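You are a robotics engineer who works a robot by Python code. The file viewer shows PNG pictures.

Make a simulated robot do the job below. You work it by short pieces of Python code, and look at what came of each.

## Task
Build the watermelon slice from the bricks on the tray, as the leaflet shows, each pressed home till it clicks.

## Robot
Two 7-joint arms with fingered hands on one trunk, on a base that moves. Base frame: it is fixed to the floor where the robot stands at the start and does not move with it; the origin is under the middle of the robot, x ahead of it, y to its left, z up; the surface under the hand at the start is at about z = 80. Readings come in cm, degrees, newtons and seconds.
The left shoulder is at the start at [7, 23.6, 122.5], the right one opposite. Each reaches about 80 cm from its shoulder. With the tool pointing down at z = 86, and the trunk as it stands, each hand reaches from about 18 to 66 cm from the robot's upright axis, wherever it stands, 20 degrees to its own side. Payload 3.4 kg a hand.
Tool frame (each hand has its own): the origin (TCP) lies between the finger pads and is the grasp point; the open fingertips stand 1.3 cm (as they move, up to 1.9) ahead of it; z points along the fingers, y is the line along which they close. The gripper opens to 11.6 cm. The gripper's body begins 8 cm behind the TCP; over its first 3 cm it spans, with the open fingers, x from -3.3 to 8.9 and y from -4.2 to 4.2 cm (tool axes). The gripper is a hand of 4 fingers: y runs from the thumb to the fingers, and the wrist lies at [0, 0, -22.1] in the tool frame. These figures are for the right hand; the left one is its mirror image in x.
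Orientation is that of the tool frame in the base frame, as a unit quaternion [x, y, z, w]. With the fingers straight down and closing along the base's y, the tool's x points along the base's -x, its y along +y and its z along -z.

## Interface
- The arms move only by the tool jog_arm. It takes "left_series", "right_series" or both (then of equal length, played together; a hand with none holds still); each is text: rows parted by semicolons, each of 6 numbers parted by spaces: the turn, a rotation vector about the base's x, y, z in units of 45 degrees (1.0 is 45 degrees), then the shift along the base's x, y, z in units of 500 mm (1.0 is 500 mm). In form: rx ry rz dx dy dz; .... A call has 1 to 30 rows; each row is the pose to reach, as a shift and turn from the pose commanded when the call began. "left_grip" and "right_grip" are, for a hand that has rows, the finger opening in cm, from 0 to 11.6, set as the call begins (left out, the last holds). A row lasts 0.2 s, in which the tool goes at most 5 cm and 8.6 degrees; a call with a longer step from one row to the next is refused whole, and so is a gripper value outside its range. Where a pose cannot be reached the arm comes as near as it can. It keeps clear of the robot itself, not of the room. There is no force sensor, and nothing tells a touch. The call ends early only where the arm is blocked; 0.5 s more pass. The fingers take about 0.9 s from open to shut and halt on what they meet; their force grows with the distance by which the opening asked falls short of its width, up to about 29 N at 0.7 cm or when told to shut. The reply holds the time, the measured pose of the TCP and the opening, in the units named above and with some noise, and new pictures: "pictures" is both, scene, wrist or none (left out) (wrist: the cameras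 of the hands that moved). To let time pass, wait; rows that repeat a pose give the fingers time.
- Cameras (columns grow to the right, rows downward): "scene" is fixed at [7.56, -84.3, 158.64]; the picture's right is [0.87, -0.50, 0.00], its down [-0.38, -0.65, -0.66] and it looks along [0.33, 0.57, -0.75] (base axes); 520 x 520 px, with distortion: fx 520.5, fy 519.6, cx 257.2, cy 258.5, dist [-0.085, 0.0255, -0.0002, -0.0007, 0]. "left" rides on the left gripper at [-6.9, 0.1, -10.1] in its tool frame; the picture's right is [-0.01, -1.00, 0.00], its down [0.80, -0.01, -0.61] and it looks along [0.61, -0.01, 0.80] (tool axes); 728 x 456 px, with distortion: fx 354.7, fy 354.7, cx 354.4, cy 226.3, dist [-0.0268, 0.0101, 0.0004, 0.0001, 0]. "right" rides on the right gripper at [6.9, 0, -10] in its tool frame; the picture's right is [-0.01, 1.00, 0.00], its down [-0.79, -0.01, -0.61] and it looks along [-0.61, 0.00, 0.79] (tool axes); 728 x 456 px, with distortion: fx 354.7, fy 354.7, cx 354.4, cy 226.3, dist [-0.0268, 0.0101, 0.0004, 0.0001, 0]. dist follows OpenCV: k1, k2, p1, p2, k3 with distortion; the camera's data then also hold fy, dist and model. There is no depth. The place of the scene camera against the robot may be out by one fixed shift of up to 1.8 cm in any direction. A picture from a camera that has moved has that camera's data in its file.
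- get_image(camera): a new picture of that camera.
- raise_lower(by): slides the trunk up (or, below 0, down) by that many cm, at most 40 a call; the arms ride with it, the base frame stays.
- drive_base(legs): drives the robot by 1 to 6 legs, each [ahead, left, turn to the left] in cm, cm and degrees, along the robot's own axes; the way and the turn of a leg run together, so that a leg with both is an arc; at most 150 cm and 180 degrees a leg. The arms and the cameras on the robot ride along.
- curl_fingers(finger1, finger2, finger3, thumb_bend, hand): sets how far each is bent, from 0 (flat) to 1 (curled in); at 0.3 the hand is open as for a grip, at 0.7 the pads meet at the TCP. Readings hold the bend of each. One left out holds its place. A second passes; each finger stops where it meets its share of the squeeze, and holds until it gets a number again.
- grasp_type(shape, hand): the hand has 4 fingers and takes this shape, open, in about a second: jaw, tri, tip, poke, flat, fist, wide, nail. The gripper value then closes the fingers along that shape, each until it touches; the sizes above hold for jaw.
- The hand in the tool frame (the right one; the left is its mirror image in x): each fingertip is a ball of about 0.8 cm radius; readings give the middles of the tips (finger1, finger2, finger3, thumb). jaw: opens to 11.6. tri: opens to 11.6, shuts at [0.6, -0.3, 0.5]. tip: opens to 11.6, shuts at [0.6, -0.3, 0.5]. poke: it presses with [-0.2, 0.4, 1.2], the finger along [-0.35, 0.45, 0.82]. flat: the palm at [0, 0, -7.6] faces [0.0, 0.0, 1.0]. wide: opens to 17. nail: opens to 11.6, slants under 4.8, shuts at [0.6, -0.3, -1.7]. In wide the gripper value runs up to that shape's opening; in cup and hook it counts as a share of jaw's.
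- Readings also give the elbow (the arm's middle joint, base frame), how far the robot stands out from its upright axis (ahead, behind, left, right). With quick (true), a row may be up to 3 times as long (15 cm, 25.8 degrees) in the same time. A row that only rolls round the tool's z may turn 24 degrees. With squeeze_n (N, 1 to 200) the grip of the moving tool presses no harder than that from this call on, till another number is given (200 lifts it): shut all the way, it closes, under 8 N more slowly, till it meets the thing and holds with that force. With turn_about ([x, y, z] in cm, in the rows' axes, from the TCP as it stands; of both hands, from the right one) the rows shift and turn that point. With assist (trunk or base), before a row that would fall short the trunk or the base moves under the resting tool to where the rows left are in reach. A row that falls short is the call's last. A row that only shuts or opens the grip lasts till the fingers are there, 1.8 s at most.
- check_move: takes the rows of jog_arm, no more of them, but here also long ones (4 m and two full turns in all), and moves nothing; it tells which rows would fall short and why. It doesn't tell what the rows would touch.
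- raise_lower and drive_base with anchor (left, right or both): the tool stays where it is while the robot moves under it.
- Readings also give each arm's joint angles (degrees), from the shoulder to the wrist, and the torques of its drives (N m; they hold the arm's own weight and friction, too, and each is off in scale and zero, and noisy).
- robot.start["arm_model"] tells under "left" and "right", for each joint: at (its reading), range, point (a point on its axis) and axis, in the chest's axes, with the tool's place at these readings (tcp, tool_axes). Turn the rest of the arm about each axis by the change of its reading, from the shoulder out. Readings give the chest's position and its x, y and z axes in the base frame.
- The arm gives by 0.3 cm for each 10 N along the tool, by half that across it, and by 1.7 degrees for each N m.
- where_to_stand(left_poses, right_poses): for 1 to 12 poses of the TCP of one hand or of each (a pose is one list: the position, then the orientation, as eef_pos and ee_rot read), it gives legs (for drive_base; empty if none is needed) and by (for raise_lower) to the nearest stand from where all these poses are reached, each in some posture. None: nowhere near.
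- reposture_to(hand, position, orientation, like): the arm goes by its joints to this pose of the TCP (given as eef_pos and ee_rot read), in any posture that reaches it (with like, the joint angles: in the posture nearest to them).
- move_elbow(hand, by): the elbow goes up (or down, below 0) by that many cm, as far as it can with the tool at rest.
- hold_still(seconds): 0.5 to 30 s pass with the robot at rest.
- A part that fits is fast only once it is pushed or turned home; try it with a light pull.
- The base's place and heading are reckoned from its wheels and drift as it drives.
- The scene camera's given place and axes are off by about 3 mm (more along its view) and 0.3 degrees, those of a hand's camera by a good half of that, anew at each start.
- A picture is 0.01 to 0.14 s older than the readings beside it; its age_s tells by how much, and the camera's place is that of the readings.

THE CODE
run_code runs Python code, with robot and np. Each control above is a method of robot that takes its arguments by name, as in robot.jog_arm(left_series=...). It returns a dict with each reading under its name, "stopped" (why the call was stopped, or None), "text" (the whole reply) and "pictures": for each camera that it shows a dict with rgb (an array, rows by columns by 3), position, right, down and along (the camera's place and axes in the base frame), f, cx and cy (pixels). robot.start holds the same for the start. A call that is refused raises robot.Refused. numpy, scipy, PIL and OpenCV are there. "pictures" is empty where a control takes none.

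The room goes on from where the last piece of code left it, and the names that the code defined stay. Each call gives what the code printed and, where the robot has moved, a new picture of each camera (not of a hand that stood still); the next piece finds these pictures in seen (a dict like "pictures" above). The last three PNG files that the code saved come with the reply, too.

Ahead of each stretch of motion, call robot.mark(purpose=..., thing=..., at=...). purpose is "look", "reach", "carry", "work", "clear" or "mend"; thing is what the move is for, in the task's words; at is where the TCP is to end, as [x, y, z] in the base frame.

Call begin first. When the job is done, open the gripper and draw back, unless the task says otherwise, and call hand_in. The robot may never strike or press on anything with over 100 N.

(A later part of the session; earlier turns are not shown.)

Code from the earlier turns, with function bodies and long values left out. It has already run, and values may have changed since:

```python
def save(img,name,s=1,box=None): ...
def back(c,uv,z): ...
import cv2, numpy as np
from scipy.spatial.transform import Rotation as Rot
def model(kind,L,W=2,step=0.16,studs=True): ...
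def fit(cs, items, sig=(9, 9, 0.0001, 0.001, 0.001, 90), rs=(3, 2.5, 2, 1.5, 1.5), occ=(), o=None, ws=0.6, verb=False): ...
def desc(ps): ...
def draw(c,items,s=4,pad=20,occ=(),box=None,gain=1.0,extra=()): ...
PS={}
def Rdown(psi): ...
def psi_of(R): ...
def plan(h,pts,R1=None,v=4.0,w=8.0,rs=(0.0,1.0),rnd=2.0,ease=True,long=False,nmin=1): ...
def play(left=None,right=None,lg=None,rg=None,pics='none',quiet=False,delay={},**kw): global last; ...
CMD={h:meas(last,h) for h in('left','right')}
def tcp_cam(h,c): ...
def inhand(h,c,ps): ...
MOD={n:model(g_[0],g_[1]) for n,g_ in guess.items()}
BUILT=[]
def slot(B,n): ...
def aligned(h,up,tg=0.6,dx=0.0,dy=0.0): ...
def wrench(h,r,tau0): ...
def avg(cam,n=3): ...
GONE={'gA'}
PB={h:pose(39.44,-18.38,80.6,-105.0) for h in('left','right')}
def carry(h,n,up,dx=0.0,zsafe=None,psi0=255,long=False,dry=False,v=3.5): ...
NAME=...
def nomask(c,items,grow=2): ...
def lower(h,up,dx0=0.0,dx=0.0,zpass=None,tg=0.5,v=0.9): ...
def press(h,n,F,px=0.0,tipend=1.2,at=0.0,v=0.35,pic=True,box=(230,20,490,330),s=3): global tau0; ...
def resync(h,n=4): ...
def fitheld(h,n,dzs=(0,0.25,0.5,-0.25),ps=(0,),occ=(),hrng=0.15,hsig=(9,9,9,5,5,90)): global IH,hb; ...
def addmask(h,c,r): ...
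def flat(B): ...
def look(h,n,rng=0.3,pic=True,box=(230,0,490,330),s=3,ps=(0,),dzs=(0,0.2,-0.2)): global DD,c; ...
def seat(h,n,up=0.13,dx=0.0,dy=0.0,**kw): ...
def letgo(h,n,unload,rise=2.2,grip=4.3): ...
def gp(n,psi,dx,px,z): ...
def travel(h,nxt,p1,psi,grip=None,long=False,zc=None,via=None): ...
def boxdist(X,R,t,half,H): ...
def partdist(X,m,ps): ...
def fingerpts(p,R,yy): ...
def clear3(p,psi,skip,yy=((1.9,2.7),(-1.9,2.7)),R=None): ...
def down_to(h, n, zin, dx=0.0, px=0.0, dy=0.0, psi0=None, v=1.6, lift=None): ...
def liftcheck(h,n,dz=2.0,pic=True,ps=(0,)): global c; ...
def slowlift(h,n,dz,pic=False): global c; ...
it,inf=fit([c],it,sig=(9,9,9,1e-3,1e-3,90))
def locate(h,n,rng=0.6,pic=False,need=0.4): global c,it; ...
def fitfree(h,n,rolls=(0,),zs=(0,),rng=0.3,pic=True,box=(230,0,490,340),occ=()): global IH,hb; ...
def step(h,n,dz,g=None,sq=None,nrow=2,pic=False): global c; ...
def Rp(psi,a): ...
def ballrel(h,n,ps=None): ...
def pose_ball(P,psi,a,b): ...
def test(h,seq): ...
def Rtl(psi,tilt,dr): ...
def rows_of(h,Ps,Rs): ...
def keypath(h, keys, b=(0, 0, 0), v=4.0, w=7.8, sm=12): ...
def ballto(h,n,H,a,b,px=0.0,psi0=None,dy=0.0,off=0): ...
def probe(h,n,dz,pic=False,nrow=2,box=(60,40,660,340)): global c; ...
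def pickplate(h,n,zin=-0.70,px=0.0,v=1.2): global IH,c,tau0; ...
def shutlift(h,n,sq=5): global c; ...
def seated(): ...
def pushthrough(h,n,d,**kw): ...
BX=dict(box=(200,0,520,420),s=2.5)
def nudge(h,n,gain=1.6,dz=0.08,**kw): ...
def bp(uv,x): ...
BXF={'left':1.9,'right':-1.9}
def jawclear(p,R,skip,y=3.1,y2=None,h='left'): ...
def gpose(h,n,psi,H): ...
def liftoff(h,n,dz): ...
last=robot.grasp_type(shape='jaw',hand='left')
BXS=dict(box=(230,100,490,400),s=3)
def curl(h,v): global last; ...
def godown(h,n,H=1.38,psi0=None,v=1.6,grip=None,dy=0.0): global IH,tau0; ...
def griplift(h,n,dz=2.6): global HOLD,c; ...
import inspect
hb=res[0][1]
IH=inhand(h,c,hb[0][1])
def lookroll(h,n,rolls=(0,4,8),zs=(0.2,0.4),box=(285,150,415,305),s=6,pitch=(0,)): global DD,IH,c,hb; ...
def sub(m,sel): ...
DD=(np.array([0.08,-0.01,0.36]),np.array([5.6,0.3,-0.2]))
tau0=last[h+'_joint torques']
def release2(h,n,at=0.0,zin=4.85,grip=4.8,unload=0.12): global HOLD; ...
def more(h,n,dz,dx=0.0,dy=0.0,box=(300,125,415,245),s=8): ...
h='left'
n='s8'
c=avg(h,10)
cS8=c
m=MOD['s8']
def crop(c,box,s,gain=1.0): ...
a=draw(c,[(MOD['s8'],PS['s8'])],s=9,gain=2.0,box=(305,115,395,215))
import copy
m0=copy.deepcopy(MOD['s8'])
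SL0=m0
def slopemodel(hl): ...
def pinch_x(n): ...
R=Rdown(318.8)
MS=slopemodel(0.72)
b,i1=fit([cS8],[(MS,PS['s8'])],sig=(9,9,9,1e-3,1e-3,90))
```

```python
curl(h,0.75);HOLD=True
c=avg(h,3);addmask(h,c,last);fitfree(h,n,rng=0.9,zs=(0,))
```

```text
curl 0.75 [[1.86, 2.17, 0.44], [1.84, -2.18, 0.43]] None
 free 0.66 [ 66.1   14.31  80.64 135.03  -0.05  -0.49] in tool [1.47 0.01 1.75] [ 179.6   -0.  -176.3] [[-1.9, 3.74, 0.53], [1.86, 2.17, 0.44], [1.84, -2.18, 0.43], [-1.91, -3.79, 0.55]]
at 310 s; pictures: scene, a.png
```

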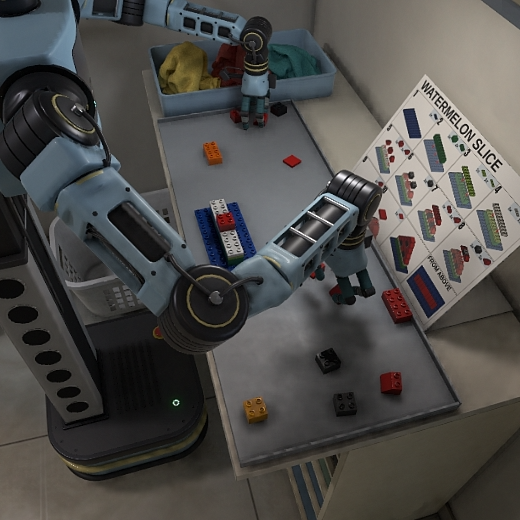

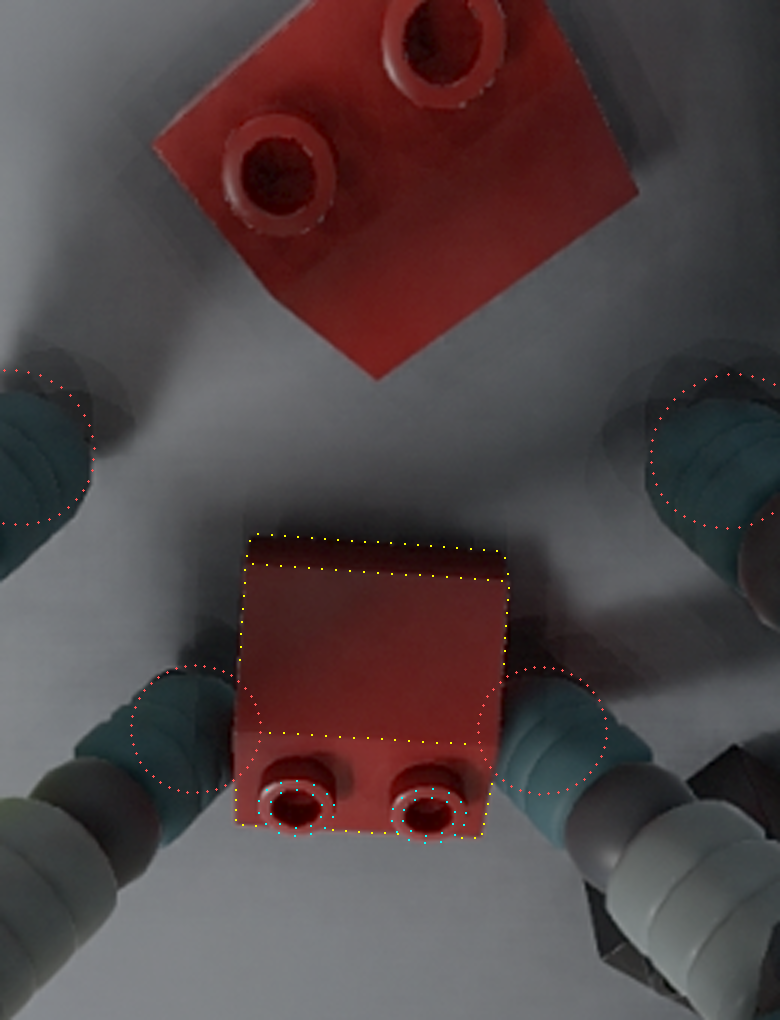

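```python
carry(h,n,1.15);tau0=last[h+'_joint torques']
look(h,n,rng=0.5,**BX)
```

```text
l t313.8 [ 40.56 -11.11  87.41] psi 260.0 err [-0.02 -0.11  0.16] [ 0.07 -0.09  0.03] w 6.13 q [  55   21  -83  114 -123   98   93]
 held [1.52 0.04 1.78] 0.69 | plate [  38.78  -18.46   80.54 -103.74    0.17    0.07] 0.46 [] | OFF [ 0.15 -0.03  1.25] rot [-0.4 -2.3  0.3] | cam-cmd [-0.06  0.11  0.17]
at 314 s; pictures: scene, left, a.png
```

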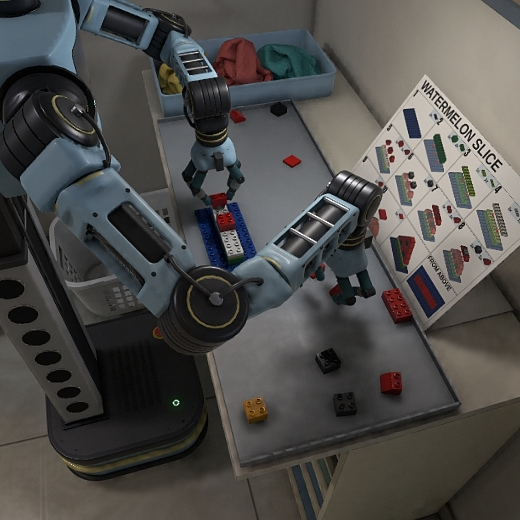

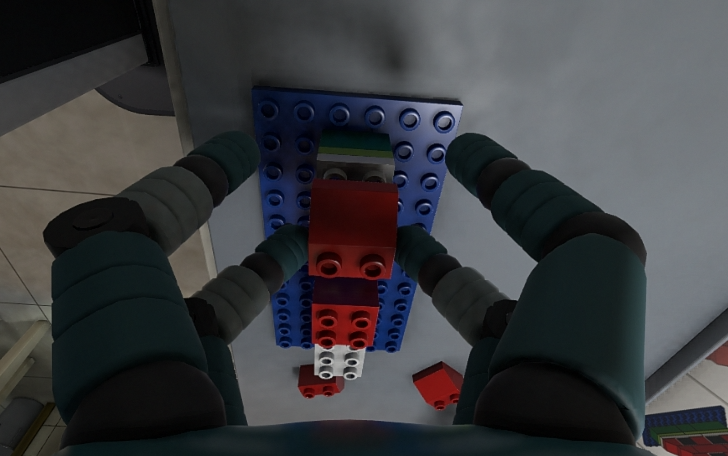

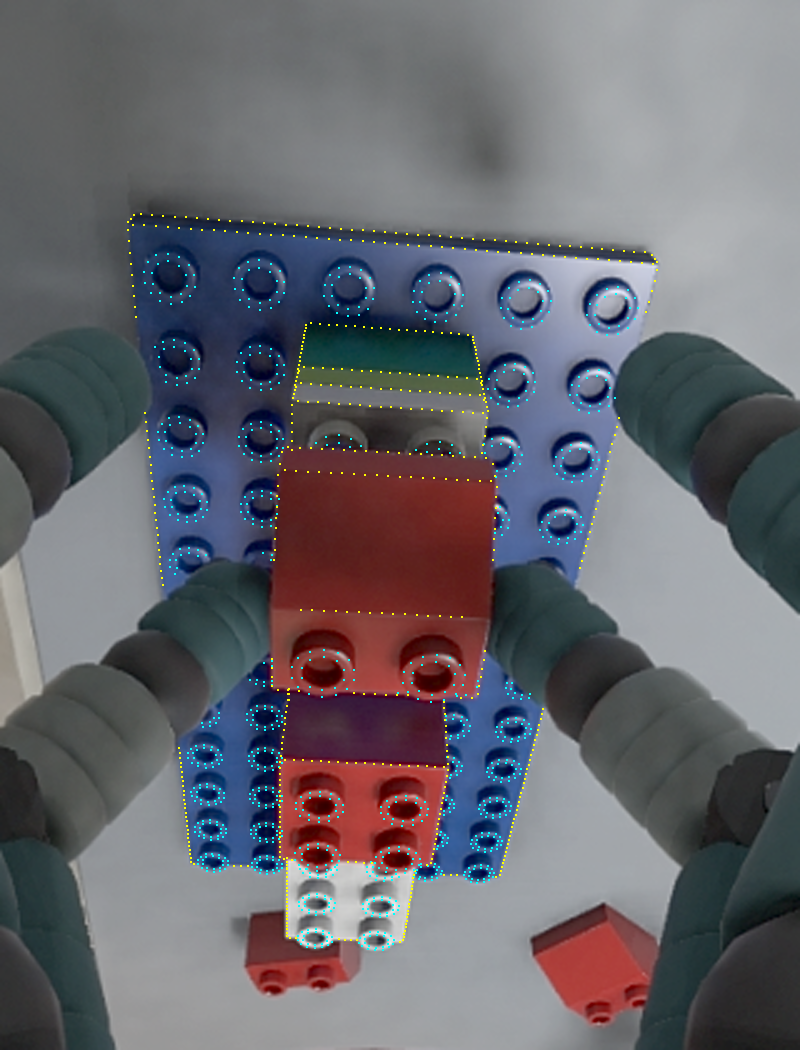

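```python
def atz(z):
    # offset of the part, slid along the camera ray to the known height z; y taken at mid height
    v=(hb[0][1][1]+[0,0,1.0]-c['position'])@PB[h][0];d=DD[0]+v/v[2]*(z-DD[0][2])
    return np.array([d[0]+np.radians(DD[1][1])*0.3,d[1]-np.radians(DD[1][0])*1.2]).round(3)
robot.mark(purpose='carry',thing=NAME[n],at=(CMD[h][0]-[0,0,0.6]).round(1).tolist())
lower(h,0.62,dx=0.03,tg=0.9,v=0.4);look(h,n,**BXS);print(atz(DD[0][2]+0.06))
```

```text
l t314.6 [ 40.62 -11.1   86.83] psi 259.5 err [-0.01 -0.14  0.16] [-0.08 -0.27 -0.21] w 6.13 q [  55   19  -84  113 -124   98   93]
 held [1.55 0.07 1.83] 0.69 | plate [  38.7   -18.33   80.66 -103.8     0.22    0.03] 0.45 [] | OFF [0.03 0.01 0.53] rot [-1.1  0.4 -1. ] | cam-cmd [-0.09  0.24  0.27]
[-0.009  0.032]
at 315 s; pictures: scene, left, a.png
```

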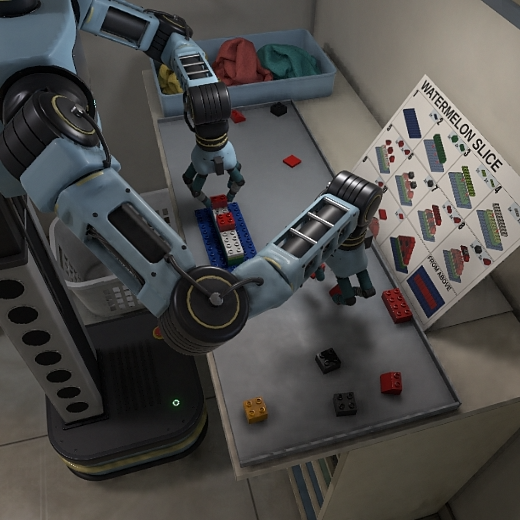

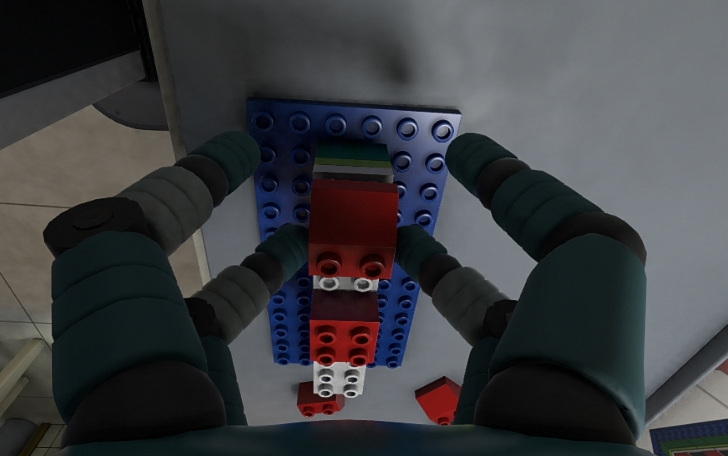

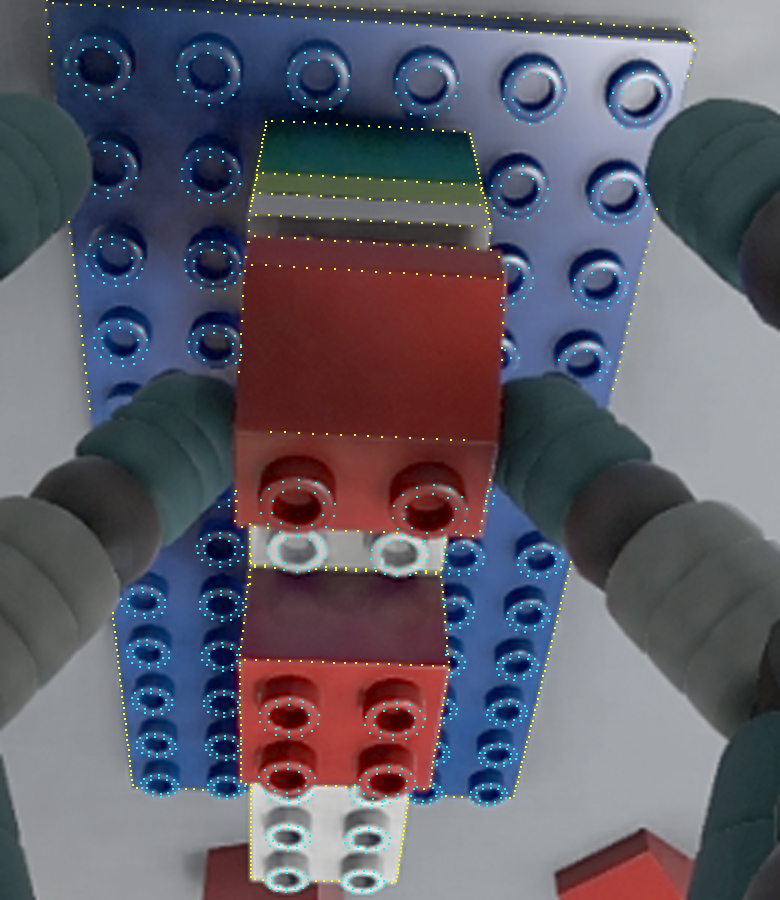

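```python
def seat2(h,n,dx=0.03,dy=0.0,up=0.1,yg=0.6,**kw):
    global DD
    DD=(DD[0],DD[1]*[1,1,yg]);robot.mark(purpose='work',thing=NAME[n],at=(CMD[h][0]-[0,0,DD[0][2]]).round(1).tolist())
    p1,R=aligned(h,min(0.55,DD[0][2]-0.03),tg=0.3,dx=dx,dy=dy);p2,_=aligned(h,up,tg=0.3,dx=dx,dy=dy)
    play(**{h:plan(h,[p1,p2],R,v=0.2,ease=False,rnd=0.05,rs=(0,0.3))})
    look(h,n,**kw);print(' F',wrench(h,last,tau0)[0],'at contact height',atz(0.38))
seat2(h,n,dx=0.03,dy=0.0,**BXS)
```

```text
l t315.6 [ 40.52 -10.95  86.4 ] psi 260.0 err [-0.07 -0.01  0.16] [ 0.18 -0.05 -0.35] w 6.13 q [  55   20  -84  113 -124   98   93]
 held [1.59 0.09 1.71] 0.72 | plate [  38.77  -18.33   80.65 -103.76    0.25    0.03] 0.45 [(0.29, [-0.21, 0.0, 0.1])] | OFF [ 0.04 -0.03  0.28] rot [-1.3 -0.7 -0.7] | cam-cmd [-0.01  0.27  0.33]
 F [-0.8 -0.2  6.2] at contact height [-0.036 -0.009]
at 316 s; pictures: scene, left, a.png
```

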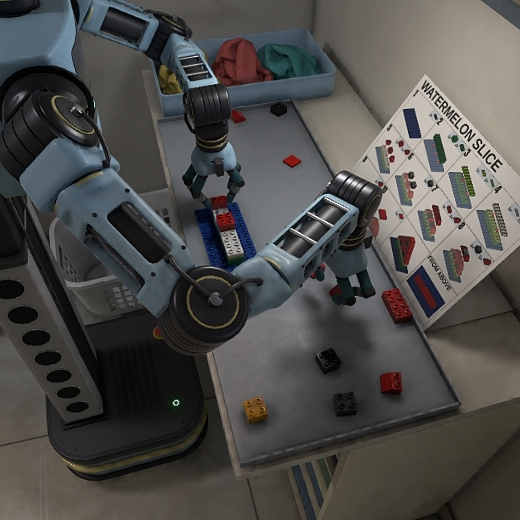

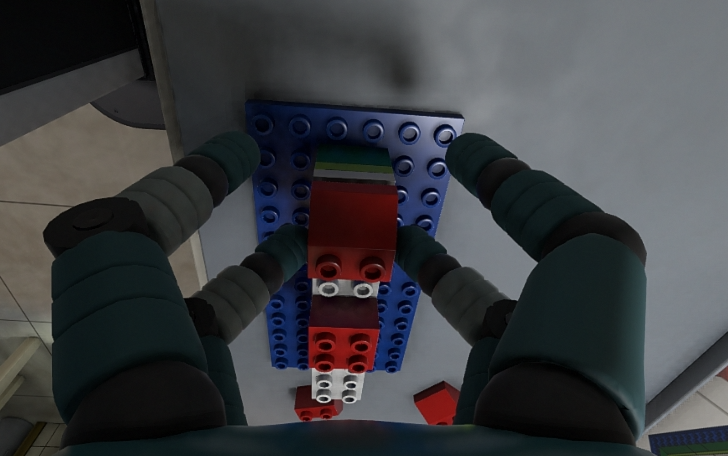

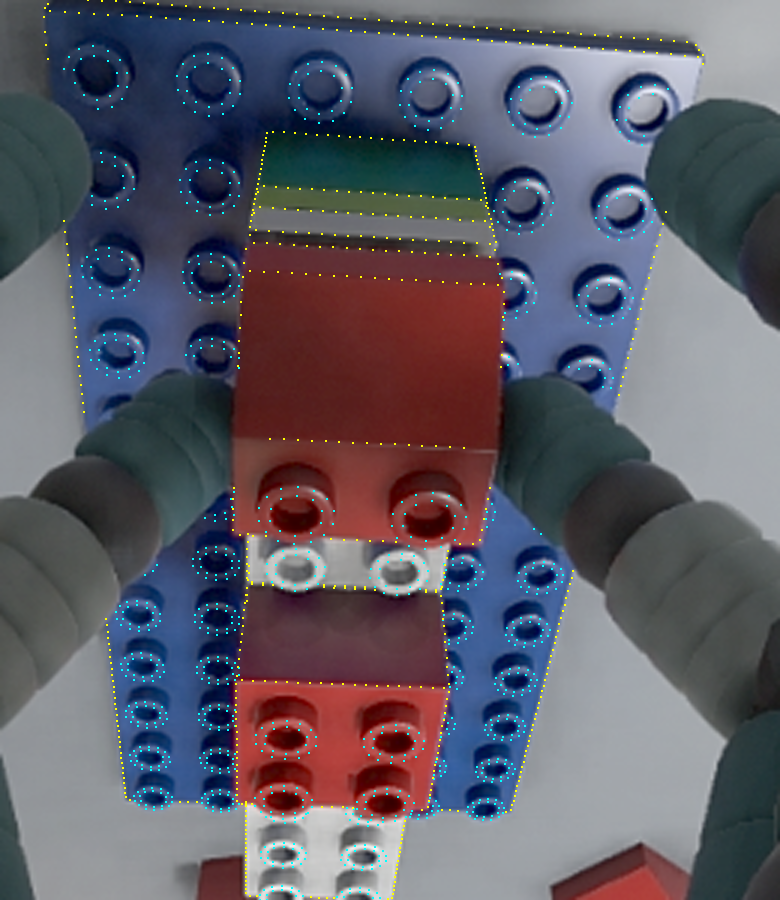

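```python
def topress(h,n,F=20,at=0.0,box=(295,115,415,265),s=7,cv=0.74):
    release2(h,n,at=at);curl(h,cv)
    lookroll(h,n,rolls=(0,),zs=(0.25,0.4),box=box,s=s)
    a=atz(0.38);print('  before press',a)
    if np.abs(a).max()>0.075 or np.abs(DD[1]).max()>3.5: print('NOT PRESSED');return
    press(h,n,F,px=BXF[h],tipend=1.45,at=at,pic=False)
    lookroll(h,n,rolls=(0,),zs=(-0.05,0.12,0.3),pitch=(0,2.5,-2.5),box=box,s=s)
topress(h,n,F=22,at=0.5,box=(295,100,415,250))
```

```text
l t317.7 [ 40.49 -10.99  89.58] psi 260.3 err [-0.    0.03  0.12] [ 0.24 -0.1   0.04] w 4.82 q [  56   20  -81  116 -120  100   94]
  curl 0.74 [[1.89, 1.01, 0.33], [1.87, -1.15, 0.28]] None
   0.73 [array([ 0.03, -0.05,  0.3 ]), array([-1.67, -1.02, -0.66])]
   0.66 [array([-0.21, -0.06,  0.25]), array([-2.06,  7.72, -0.72])]
  in tool [ 1.46 -0.    4.82] plate 0.44 cam-cmd [-0.1   0.3   0.05]
  before press [-0.026 -0.023]
l t320.8 [ 40.47 -11.13  88.1 ] psi 260.3 err [-0.04 -0.08  0.66] [-0.25 -0.06  0.04] w 5.02 q [  55   21  -82  115 -122   98   93]
 F [-1.3 -1.2 13.7] [[-1.94, 3.34, 0.45], [1.94, 0.57, 0.13], [1.93, -0.56, 0.21], [-1.93, -3.3, 0.48]]
 plate [  38.72  -18.25   80.6  -103.83    0.18   -0.01] 0.44 [] cam-cmd [-0.09  0.32  0.71]
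  seat 0.7 101 [-0.07 -0.05 -0.01] [-2.1  5.2 -0.8]
  seat 0.69 101 [-0.07 -0.05 -0.01] [-2.2  5.1 -0.8]
  in tool [ 1.22 -0.    3.7 ]
   0.76 [array([-0.09, -0.09,  0.02]), array([-3.7 ,  5.73, -1.76])]
   0.76 [array([-0.09, -0.09,  0.01]), array([-3.51,  5.81, -1.62])]
   0.76 [array([-0.1 , -0.09,  0.02]), array([-3.75,  5.65, -1.77])]
  in tool [1.2  0.04 3.67] plate 0.44 cam-cmd [-0.09  0.32  0.71]
at 321 s; pictures: scene, left, a.png
```

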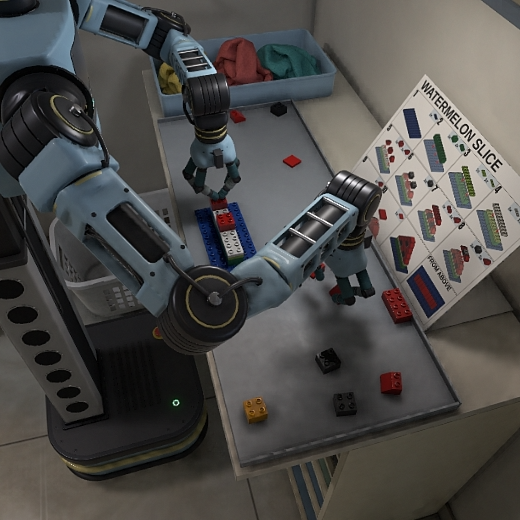

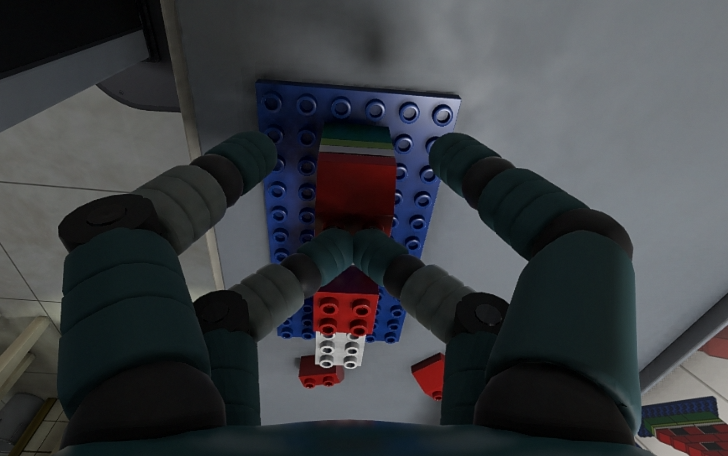

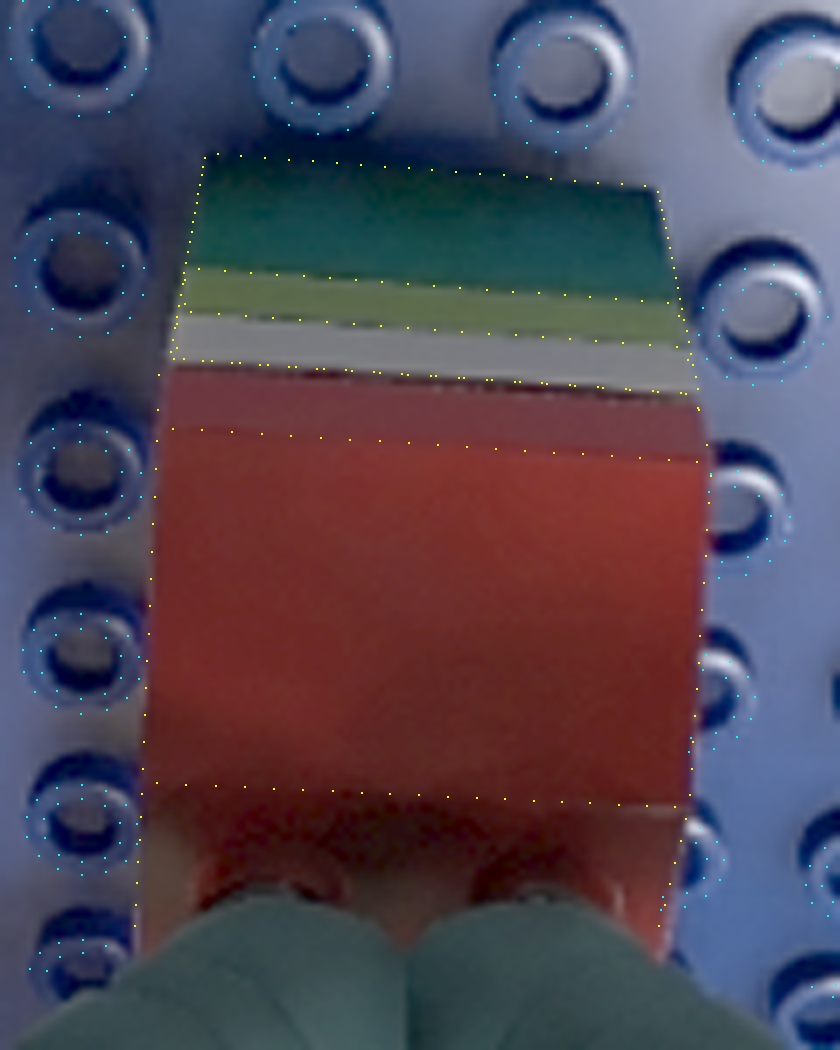

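```python
def more(h,n,dz,dx=0.0,dy=0.0,box=(300,115,415,245),s=7):
    d=PB[h][0]@[dx,dy,-dz]
    play(**{h:plan(h,[CMD[h][0]+d*[1,1,0.3],CMD[h][0]+d],v=0.25,ease=False,rnd=0,nmin=2)})
    print(' F',wrench(h,last,tau0)[0],last[h+'_fingertips'][1:3],last['stopped']);lookroll(h,n,rolls=(0,),zs=(-0.05,0.12),pitch=(0,3,-3),box=box,s=s)
more(h,n,0.5,-0.3,0.0)
```

```text
l t321.8 [ 40.43 -11.06  87.86] psi 260.2 err [-0.16 -0.3   0.92] [-0.91 -0.17 -0.12] w 5.02 q [  55   21  -82  115 -122   97   92]
 F [-1.4 -4.2 24. ] [[1.88, 0.69, 0.1], [1.86, -0.56, 0.11]] None
   0.7 [array([ 0.06, -0.04, -0.09]), array([-1.28, -1.69, -0.59])]
   0.7 [array([-0.05, -0.05, -0.12]), array([-1.5 ,  2.71, -0.82])]
   0.68 [array([ 0.06, -0.05, -0.09]), array([-1.54, -1.87, -0.83])]
  in tool [1.43 0.06 3.67] plate 0.44 cam-cmd [-0.02 -0.    1.01]
at 322 s; pictures: scene, a.png
```

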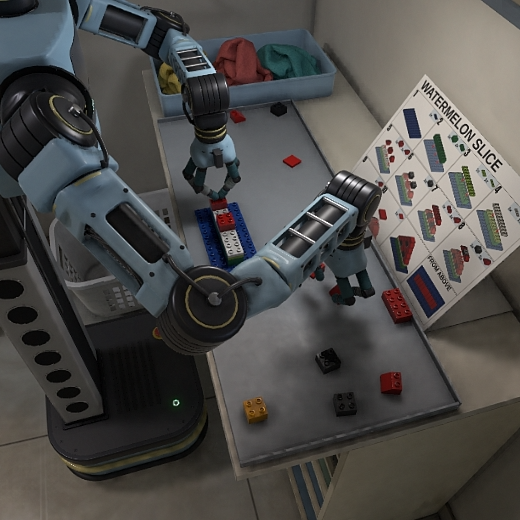

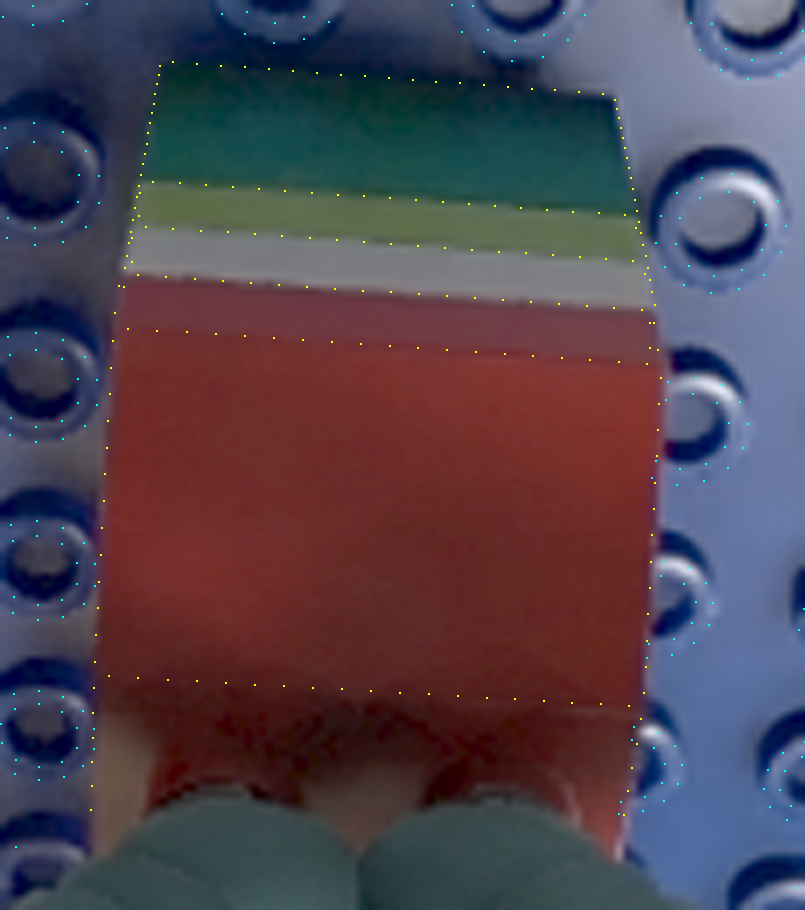

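```python
liftoff(h,n,3.2)
lookroll(h,n,rolls=(0,),zs=(-0.05,0.12),pitch=(0,2,-2),box=(295,105,415,255),s=7)
```

```text
0.76 [array([ 0.02, -0.02, -0.01]), array([-0.24, -1.35,  0.14])]
   0.75 [array([ 0.02, -0.02, -0.01]), array([-0.25, -1.33,  0.16])]
   0.75 [array([ 0.02, -0.02, -0.01]), array([-0.32, -1.33,  0.11])]
  in tool [1.72 0.07 5.82] plate 0.44 cam-cmd [0.06 0.3  0.03]
at 323 s; pictures: scene, left, a.png
```

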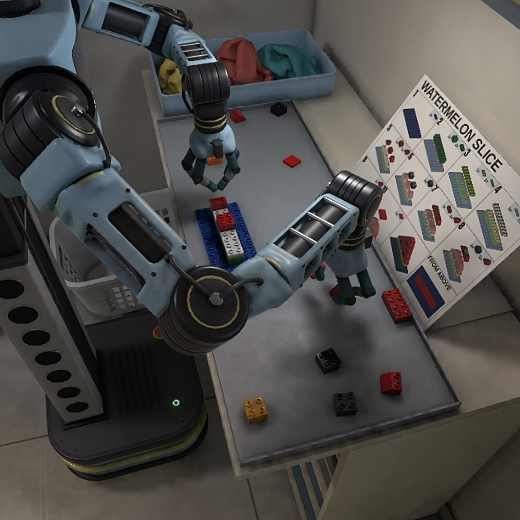

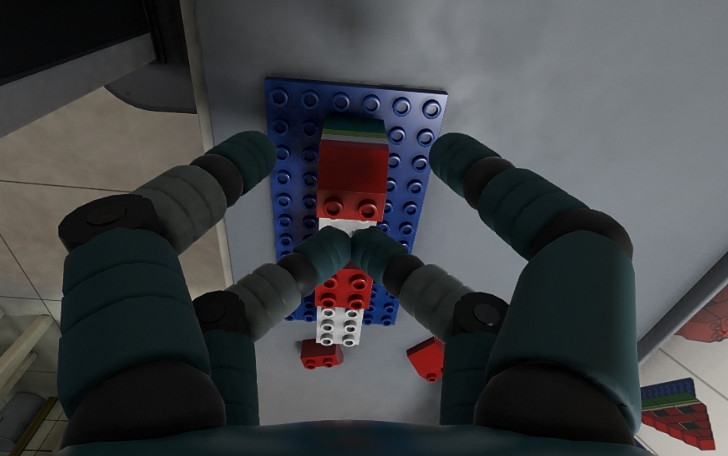

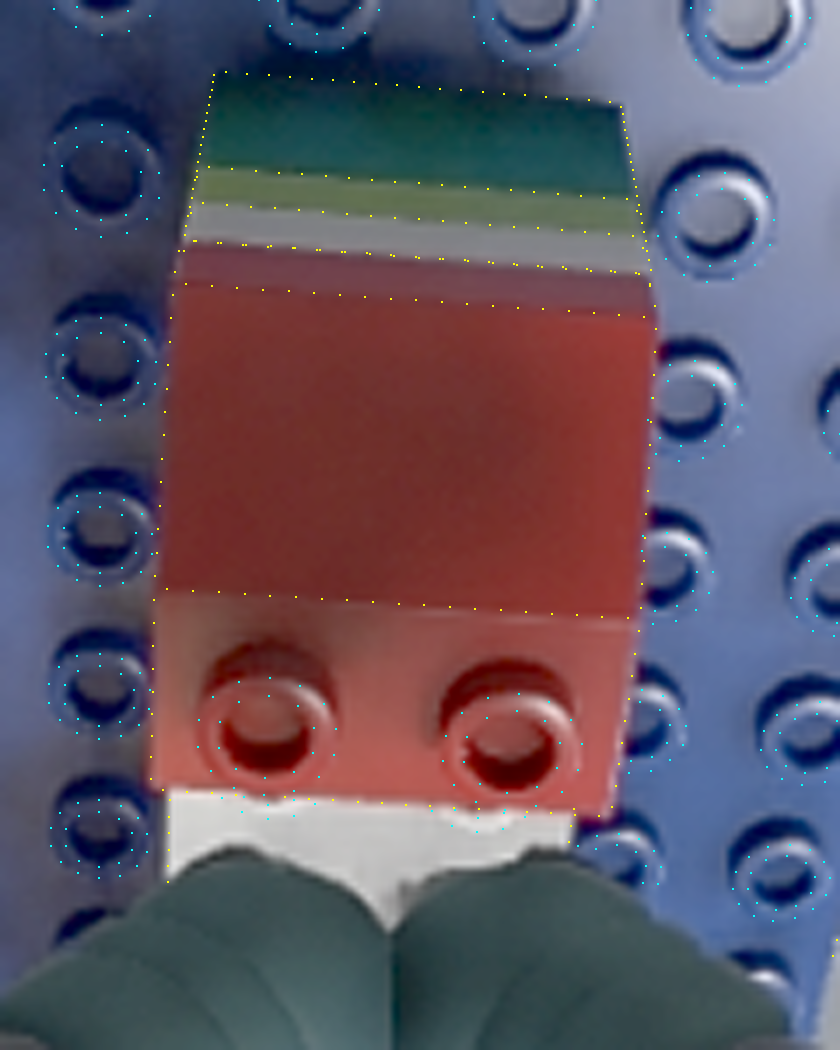

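```python
BUILT.append('s8');GONE.add('s8')
def seqtest(h,keys):
    # keys: (p, psi) with psi unwrapped from the present one
    seq=[];p0=CMD[h][0];a0=psi_of(CMD[h][1])
    for p,a in keys:
        k=max(2,int(abs(a-a0)/40)+1)
        for s in np.linspace(0,1,k+1)[1:]: seq.append((p0+(np.array(p)-p0)*s,Rdown(a0+(a-a0)*s)))
        p0=np.array(p);a0=a
    return test(h,seq)
print(psi_of(CMD[h][1]),[ (j['range']) for j in robot.start['arm_model']['left']['joints']] if 'joints' in robot.start['arm_model']['left'] else robot.start['arm_model']['left'])
W=lambda k,ps,up: slot(PB['left'],k)[1]+[0,0,1.8+up]-Rdown(ps)@[1.9,0,0]
print('C',seqtest(h,[(gpose(h,'k3',11.65,1.3),371.65),(W('k3',76,0),436.2),(gpose(h,'s7',355.5,1.3),355.5),(W('s7',76,0),436.2)])[:600])
print('B',seqtest(h,[(gpose(h,'k3',101.65,1.3),101.65),(W('k3',76,0),76.2),(gpose(h,'s7',355.5,1.3),-4.5),(W('s7',76,0),76.2)])[:600])
print('A',seqtest(h,[(gpose(h,'k3',11.65,1.3),371.65),(W('k3',256,0),256.2),(gpose(h,'s7',355.5,1.3),355.5)])[:600])
for k,ps,dy in(('k3',11.65,-1.2),('k3',11.65,-1.6),('k3',101.65,0),('s7',355.5,-1.6),('s7',355.5,-2.0),('s7',175.5,2.6)):
    R=Rdown(ps);print(k,ps,dy,(R@[0,1,0]).round(1),jawclear(gpose(h,k,ps,1.33)-R@[0,dy,0],R,k,y=abs(dy)+2.82,h=h))
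```

```text
260.3025565678522 {'at': [89.7, 7.15, -80.32, 64.76, -94.48, 98.51, -32.76], 'range': [[-66.0, 170.0], [-23.0, 147.0], [-147.0, 147.0], [2.0, 144.0], [-164.0, 164.0], [-115.0, 115.0], [-172.0, 172.0]], 'point': [[6.68, 17.09, 0.0], [6.68, 23.78, -0.01], [14.82, 24.8, -0.03], [34.17, 24.38, 0.4], [41.78, 17.83, 1.66], [52.81, 0.67, 4.8], [52.84, 0.66, -0.7]], 'axis': [[0.0, -1.0, 0.0014], [0.0026, 0.0014, 1.0], [-0.9922, -0.1245, 0.0027], [0.0184, -0.1682, -0.9856], [-0.5346, 0.8314, -0.1518], [0.8409, 0.5412, 0.0026], [-0.0043, 0.0019, 1.0]], 'slides': [False, False, False, False, False, False, False], 'tcp': [52.91, 0.63, -17.34], 'tool_axes': [[-1.0, 0.0, -0.0043], [0.0, 1.0, -0.0019], [0.0043, -0.0019, -1.0]]}
C left hand would fall short: row 4, 5, 6, 7, 10, 11 (row 4: joint 5, 6, 7 at its end (1 is at the shoulder); short by 0.7 cm and 1.0 degrees; another posture of the arm reaches the last pose; with assist the robot looks for a place from which the rows are in reach)
left fingertips at the last pose, as now bent (base frame): [[42.2, -18.2, 87.6], [40.6, -13.8, 87.9], [39.3, -13.5, 87.9], [35.8, -16.6, 87.6]]
B left hand would fall short: row 6, 7, 8, 11, 12 (row 6: joint 6, 7 at its end (1 is at the shoulder); short by 4.3 cm and 65.0 degrees; another posture of the arm reaches the last pose; with assist the robot looks for a place from which the rows are in reach)
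left fingertips at the last pose, as now bent (base frame): [[42.2, -18.2, 87.6], [40.6, -13.8, 87.9], [39.3, -13.5, 87.9], [35.8, -16.6, 87.6]]
A every row is in reach
left fingertips at the last pose, as now bent (base frame): [[57.3, 15.6, 81.9], [61.3, 17.9, 82.2], [61.4, 19.2, 82.2], [57.9, 22.2, 82.0]]
k3 11.65 -1.2 [ 0.2 -1.   0. ] [(7.2, 'bin'), (-0.2, 'bin'), (8.9, 's7'), (1.6, 'bin')]
k3 11.65 -1.6 [ 0.2 -1.   0. ] [(7.5, 'bin'), (0.1, 'bin'), (9.2, 'bin'), (1.9, 'bin')]
k3 101.65 0 [1.  0.2 0. ] [(1.0, 'bin'), (4.9, 'bin'), (4.4, 'bin'), (7.7, 's7')]
s7 355.5 -1.6 [-0.1 -1.   0. ] [(8.4, 'bin'), (0.3, 'bin'), (6.0, 'or'), (1.0, 'bin')]
s7 355.5 -2.0 [-0.1 -1.   0. ] [(8.8, 'bin'), (0.6, 'bin'), (5.7, 'or'), (1.3, 'bin')]
s7 175.5 2.6 [0.1 1.  0. ] [(1.1, 'bin'), (9.2, 'or'), (0.4, 'bin'), (6.9, 'k3')]
at 323 s; pictures: scene
```

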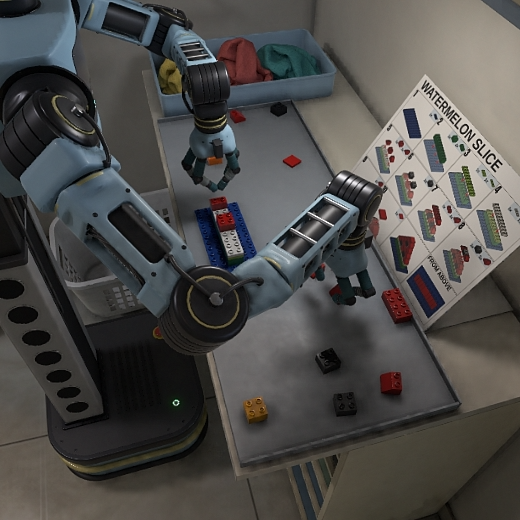

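```python
h='left';n='k3'
travel(h,n,gpose(h,n,101.65,4.6),101.65,grip=4.4,zc=91.5)
locate(h,n,rng=0.8,need=0.3,pic=True);cL=c
R=Rdown(101.65);print(jawclear(gpose(h,n,101.65,1.33),R,n,y=3.0,h=h))
```

```text
l t328.7 [73.15 14.02 85.67] psi 101.4 err [ 0.11  0.05 -0.01] [-0.25  0.06 -0.2 ] w 4.3 q [  70   39  -82   58 -100   78 -137]
k3 [72.51 16.18 80.34 11.1 ] 0.54 in tool [ 2.23 -0.04  5.22] cam-cmd [-0.06  0.04 -0.11]
[(0.7, 'bin'), (4.7, 'bin'), (4.1, 'bin'), (7.3, 's7')]
at 329 s; pictures: scene, left, a.png
```

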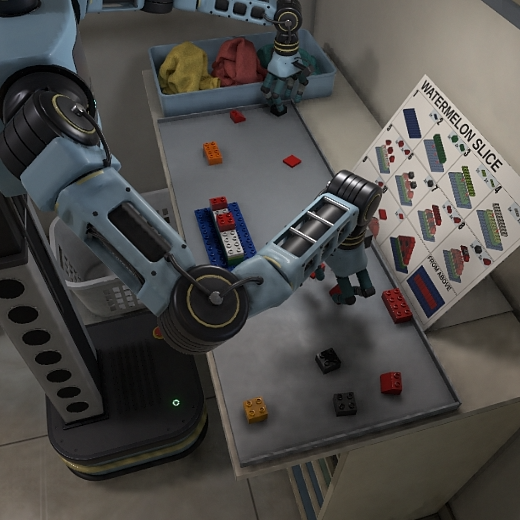

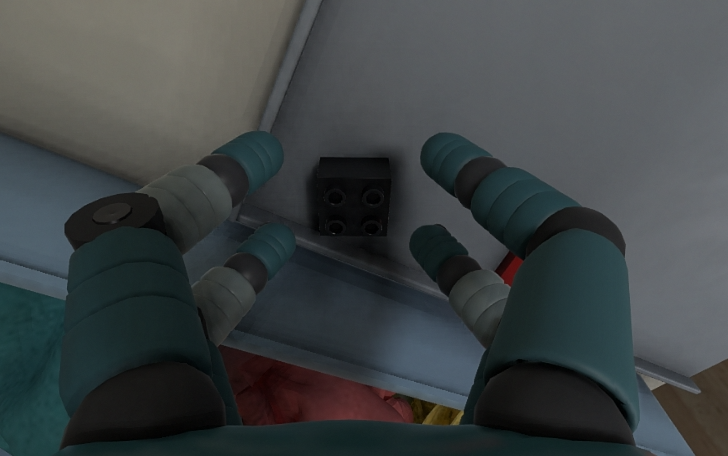

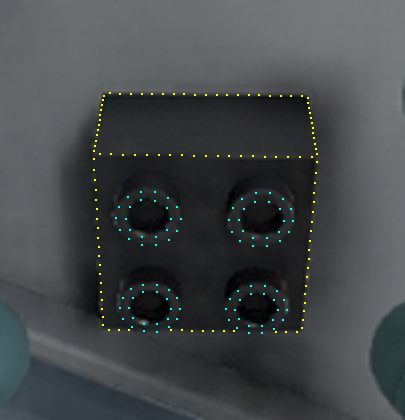

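```python
print([back(cL,np.array(p,float),81.2).round(1) for p in((240,212),(440,290),(300,60))])
h='right';n='s5'
p=gpose(h,n,177,5.0);robot.mark(purpose='reach',thing=NAME[n],at=p.round(1).tolist())
play(right=plan(h,[p],Rdown(177),v=1.0,ease=False))
last=robot.grasp_type(shape='jaw',hand='right');print(last['right_fingertips'])
for k in('s5','s3'):
    try: locate(h,k,rng=0.6,pic=(k=='s5'))
    except Exception as e: print(k,e)
locate(h,n)
```

```text
[array([77.7, 18.3, 81.2]), array([66.2, 21.5, 81.2]), array([75.7, 10.8, 81.2])]
r t329.5 [ 48.72 -42.69  86.07] psi 176.9 err [ 0.11 -0.16 -0.01] [-0.11  0.12 -0.09] w 4.27 q [  40   52  -50   98 -118   91  115]
[[1.87, 6.53, 0.53], [-1.88, 6.37, 0.51], [-1.93, -6.36, 0.48], [1.86, -6.4, 0.53]]
s5 [ 50.73 -42.31  80.55 177.29] 0.84 in tool [-2.11  0.41  5.63] cam-cmd [-0.01 -0.07  0.1 ]
s3 [  49.86  -34.47   80.51 -170.1 ] 0.84 in tool [-0.82  8.19  5.67] cam-cmd [-0.01 -0.07  0.1 ]
s5 [ 50.73 -42.31  80.56 177.3 ] 0.84 in tool [-2.11  0.41  5.63] cam-cmd [-0.01 -0.07  0.1 ]
at 330 s; pictures: scene, right, a.png
```

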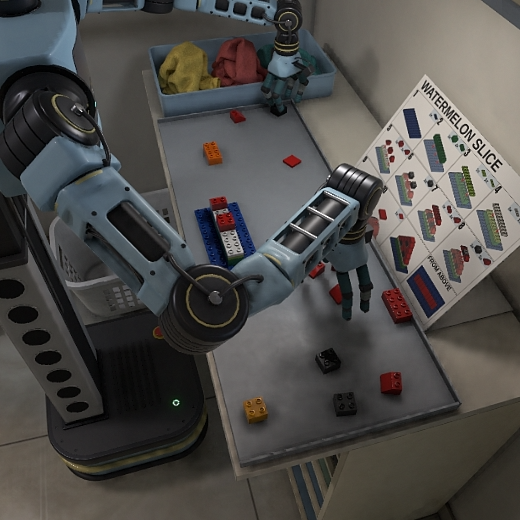

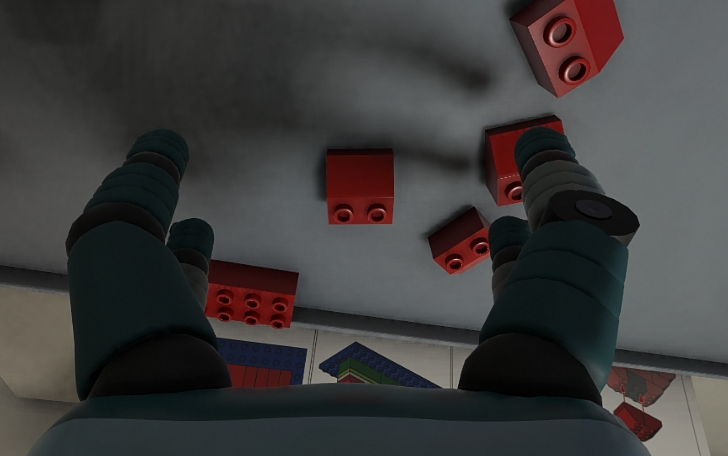

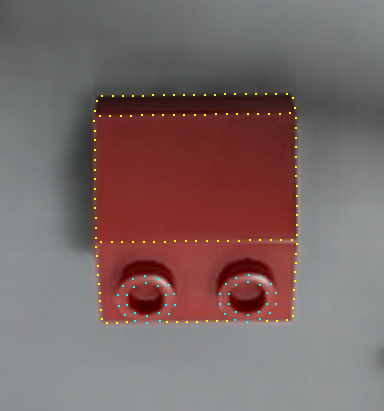

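```python
def godown(h,n,H=1.35,psi0=None,v=1.6,grip=None,dy=0.0,px=None):
    global tau0,IH
    pt,Rt=tcp_cam(h,c);R,t=PS[n];y=desc(PS[n])[3];per=90 if(MOD[n]['L']==2 and MOD[n]['kind']!='slope') else 180
    ps=psi_of(Rt) if psi0 is None else psi0;psi=y+per*np.round((ps-y)/per);Rg=Rdown(psi)
    tgt=t+R@[pinch_x(n) if px is None else px,0,0]+[0,0,H+0.5]-Rg@[BXF[h],dy,0];pc=CMD[h][0]+tgt-pt
    cl=jawclear(tgt,Rg,n,y=abs(last[h+'_fingertips'][0][1]) if grip is None else grip/2+0.8,h=h);print(' clear',cl)
    assert min(cl)[0]>0.2,'too tight'
    robot.mark(purpose='reach',thing=NAME[n],at=tgt.round(1).tolist())
    hh=min(2.3,(CMD[h][0][2]-pc[2])*0.75)
    play(**{h:plan(h,[pc+[0,0,hh],pc],Rg@Rt.T@CMD[h][1],v=v,rs=(0,0.4),rnd=0.8),h[0]+'g':grip},squeeze_n=14);tau0=last[h+'_joint torques']
    locate(h,n);IH=inhand(h,c,PS[n]);print(' ',ballrel(h,n)[1:3])
def pinch(h,n,cv=0.73,rng=0.4):
    global HOLD,c
    curl(h,cv);HOLD=True
    c=avg(h,3);addmask(h,c,last);i1=fitheld(h,n,dzs=(0,),hrng=rng);print(' held',desc(hb[0][1]),i1['good'],'in tool',IH[1].round(2),Rot.from_matrix(IH[0]).as_euler('xyz',degrees=True).round(1))
    save(draw(c,hb,s=3,gain=1.6,pad=40),'a.png');f=last[h+'_fingertips'];return i1['good']>0.4 and 3.6<f[1][1]-f[2][1]<4.7
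godown(h,n,grip=4.5,v=1.2)
ok=pinch(h,n);print(ok)
```

```text
clear [(1.7, 's4'), (5.3, 'r4'), (1.9, 's3'), (7.0, 'k1')]
r t331.8 [ 49.19 -42.11  82.34] psi 177.5 err [0.05 0.05 0.04] [-0.15 -0.01  0.08] w 4.72 q [  39   49  -52   92 -121   86  113]
s5 [ 50.74 -42.33  80.51 177.23] 0.71 in tool [-1.59 -0.01  1.85] cam-cmd [ 0.02 -0.08  0.06]
  [[-0.34, -3.16, 1.4], [-0.28, 3.04, 1.41]]
  curl 0.73 [[-1.89, 2.19, 0.62], [-1.88, -2.22, 0.64]] None
 held [ 50.79 -42.31  80.49 177.09   1.32   0.07] 0.77 in tool [-1.65 -0.01  1.91] [-180.    -1.3    0.3]
True
at 333 s; pictures: scene, right, a.png
```

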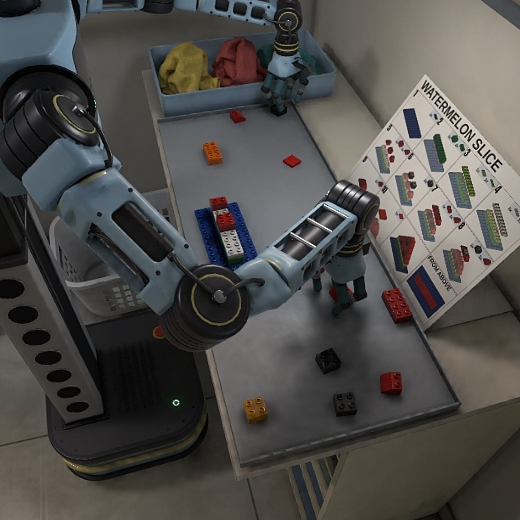

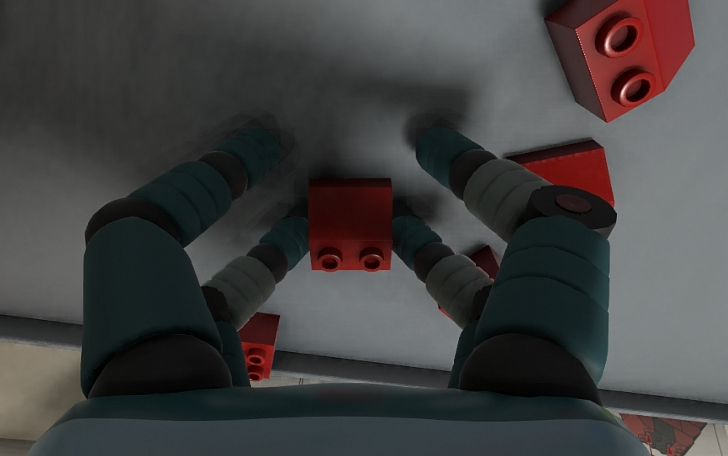

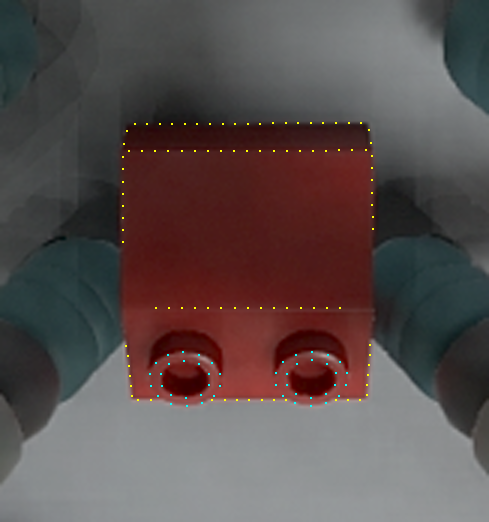

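```python
c=avg(h,8);addmask(h,c,last);cm=nomask(c,hb,1)
for hl in(0.62,0.66,0.69,0.72,0.76):
    b,i1=fit([cm],[(slopemodel(hl),hb[0][1])],sig=(9,9,9,20,20,90));print(hl,i1['good'],i1['rms'],desc(b[0][1]))
print(desc(PB['right']),desc(PB['left']))
carry(h,n,1.15);tau0=last[h+'_joint torques']
look(h,n,rng=0.6,**BX)
```

```text
0.62 0.58 0.36 [ 50.8  -42.31  80.48 177.27   1.3    0.07]
0.66 0.67 0.34 [ 50.81 -42.31  80.46 177.09   1.04   0.23]
0.69 0.73 0.3 [ 50.8  -42.31  80.47 177.17   1.16   0.04]
0.72 0.78 0.27 [ 50.79 -42.31  80.49 177.17   1.34  -0.05]
0.76 0.77 0.28 [ 50.77 -42.3   80.51 177.26   1.56  -0.17]
[  39.18  -18.4    80.61 -104.45   -0.17    0.07] [  38.76  -18.3    80.49 -103.79    0.22   -0.11]
r t336.1 [ 37.06 -26.4   87.42] psi 255.6 err [-0.15 -0.22  0.02] [-0.27 -0.21 -0.23] w 4.66 q [  39   51  -66  132 -124   96   73]
 held [-1.64 -0.01  1.89] 0.65 | plate [  38.94  -18.18   80.47 -104.     -0.23    0.17] 0.47 [(0.31, [0.24, -0.01, 0.11])] | OFF [0.26 0.22 1.12] rot [ 0.1  1.6 -0.4] | cam-cmd [-0.09 -0.07 -0.04]
at 336 s; pictures: scene, right, a.png
```

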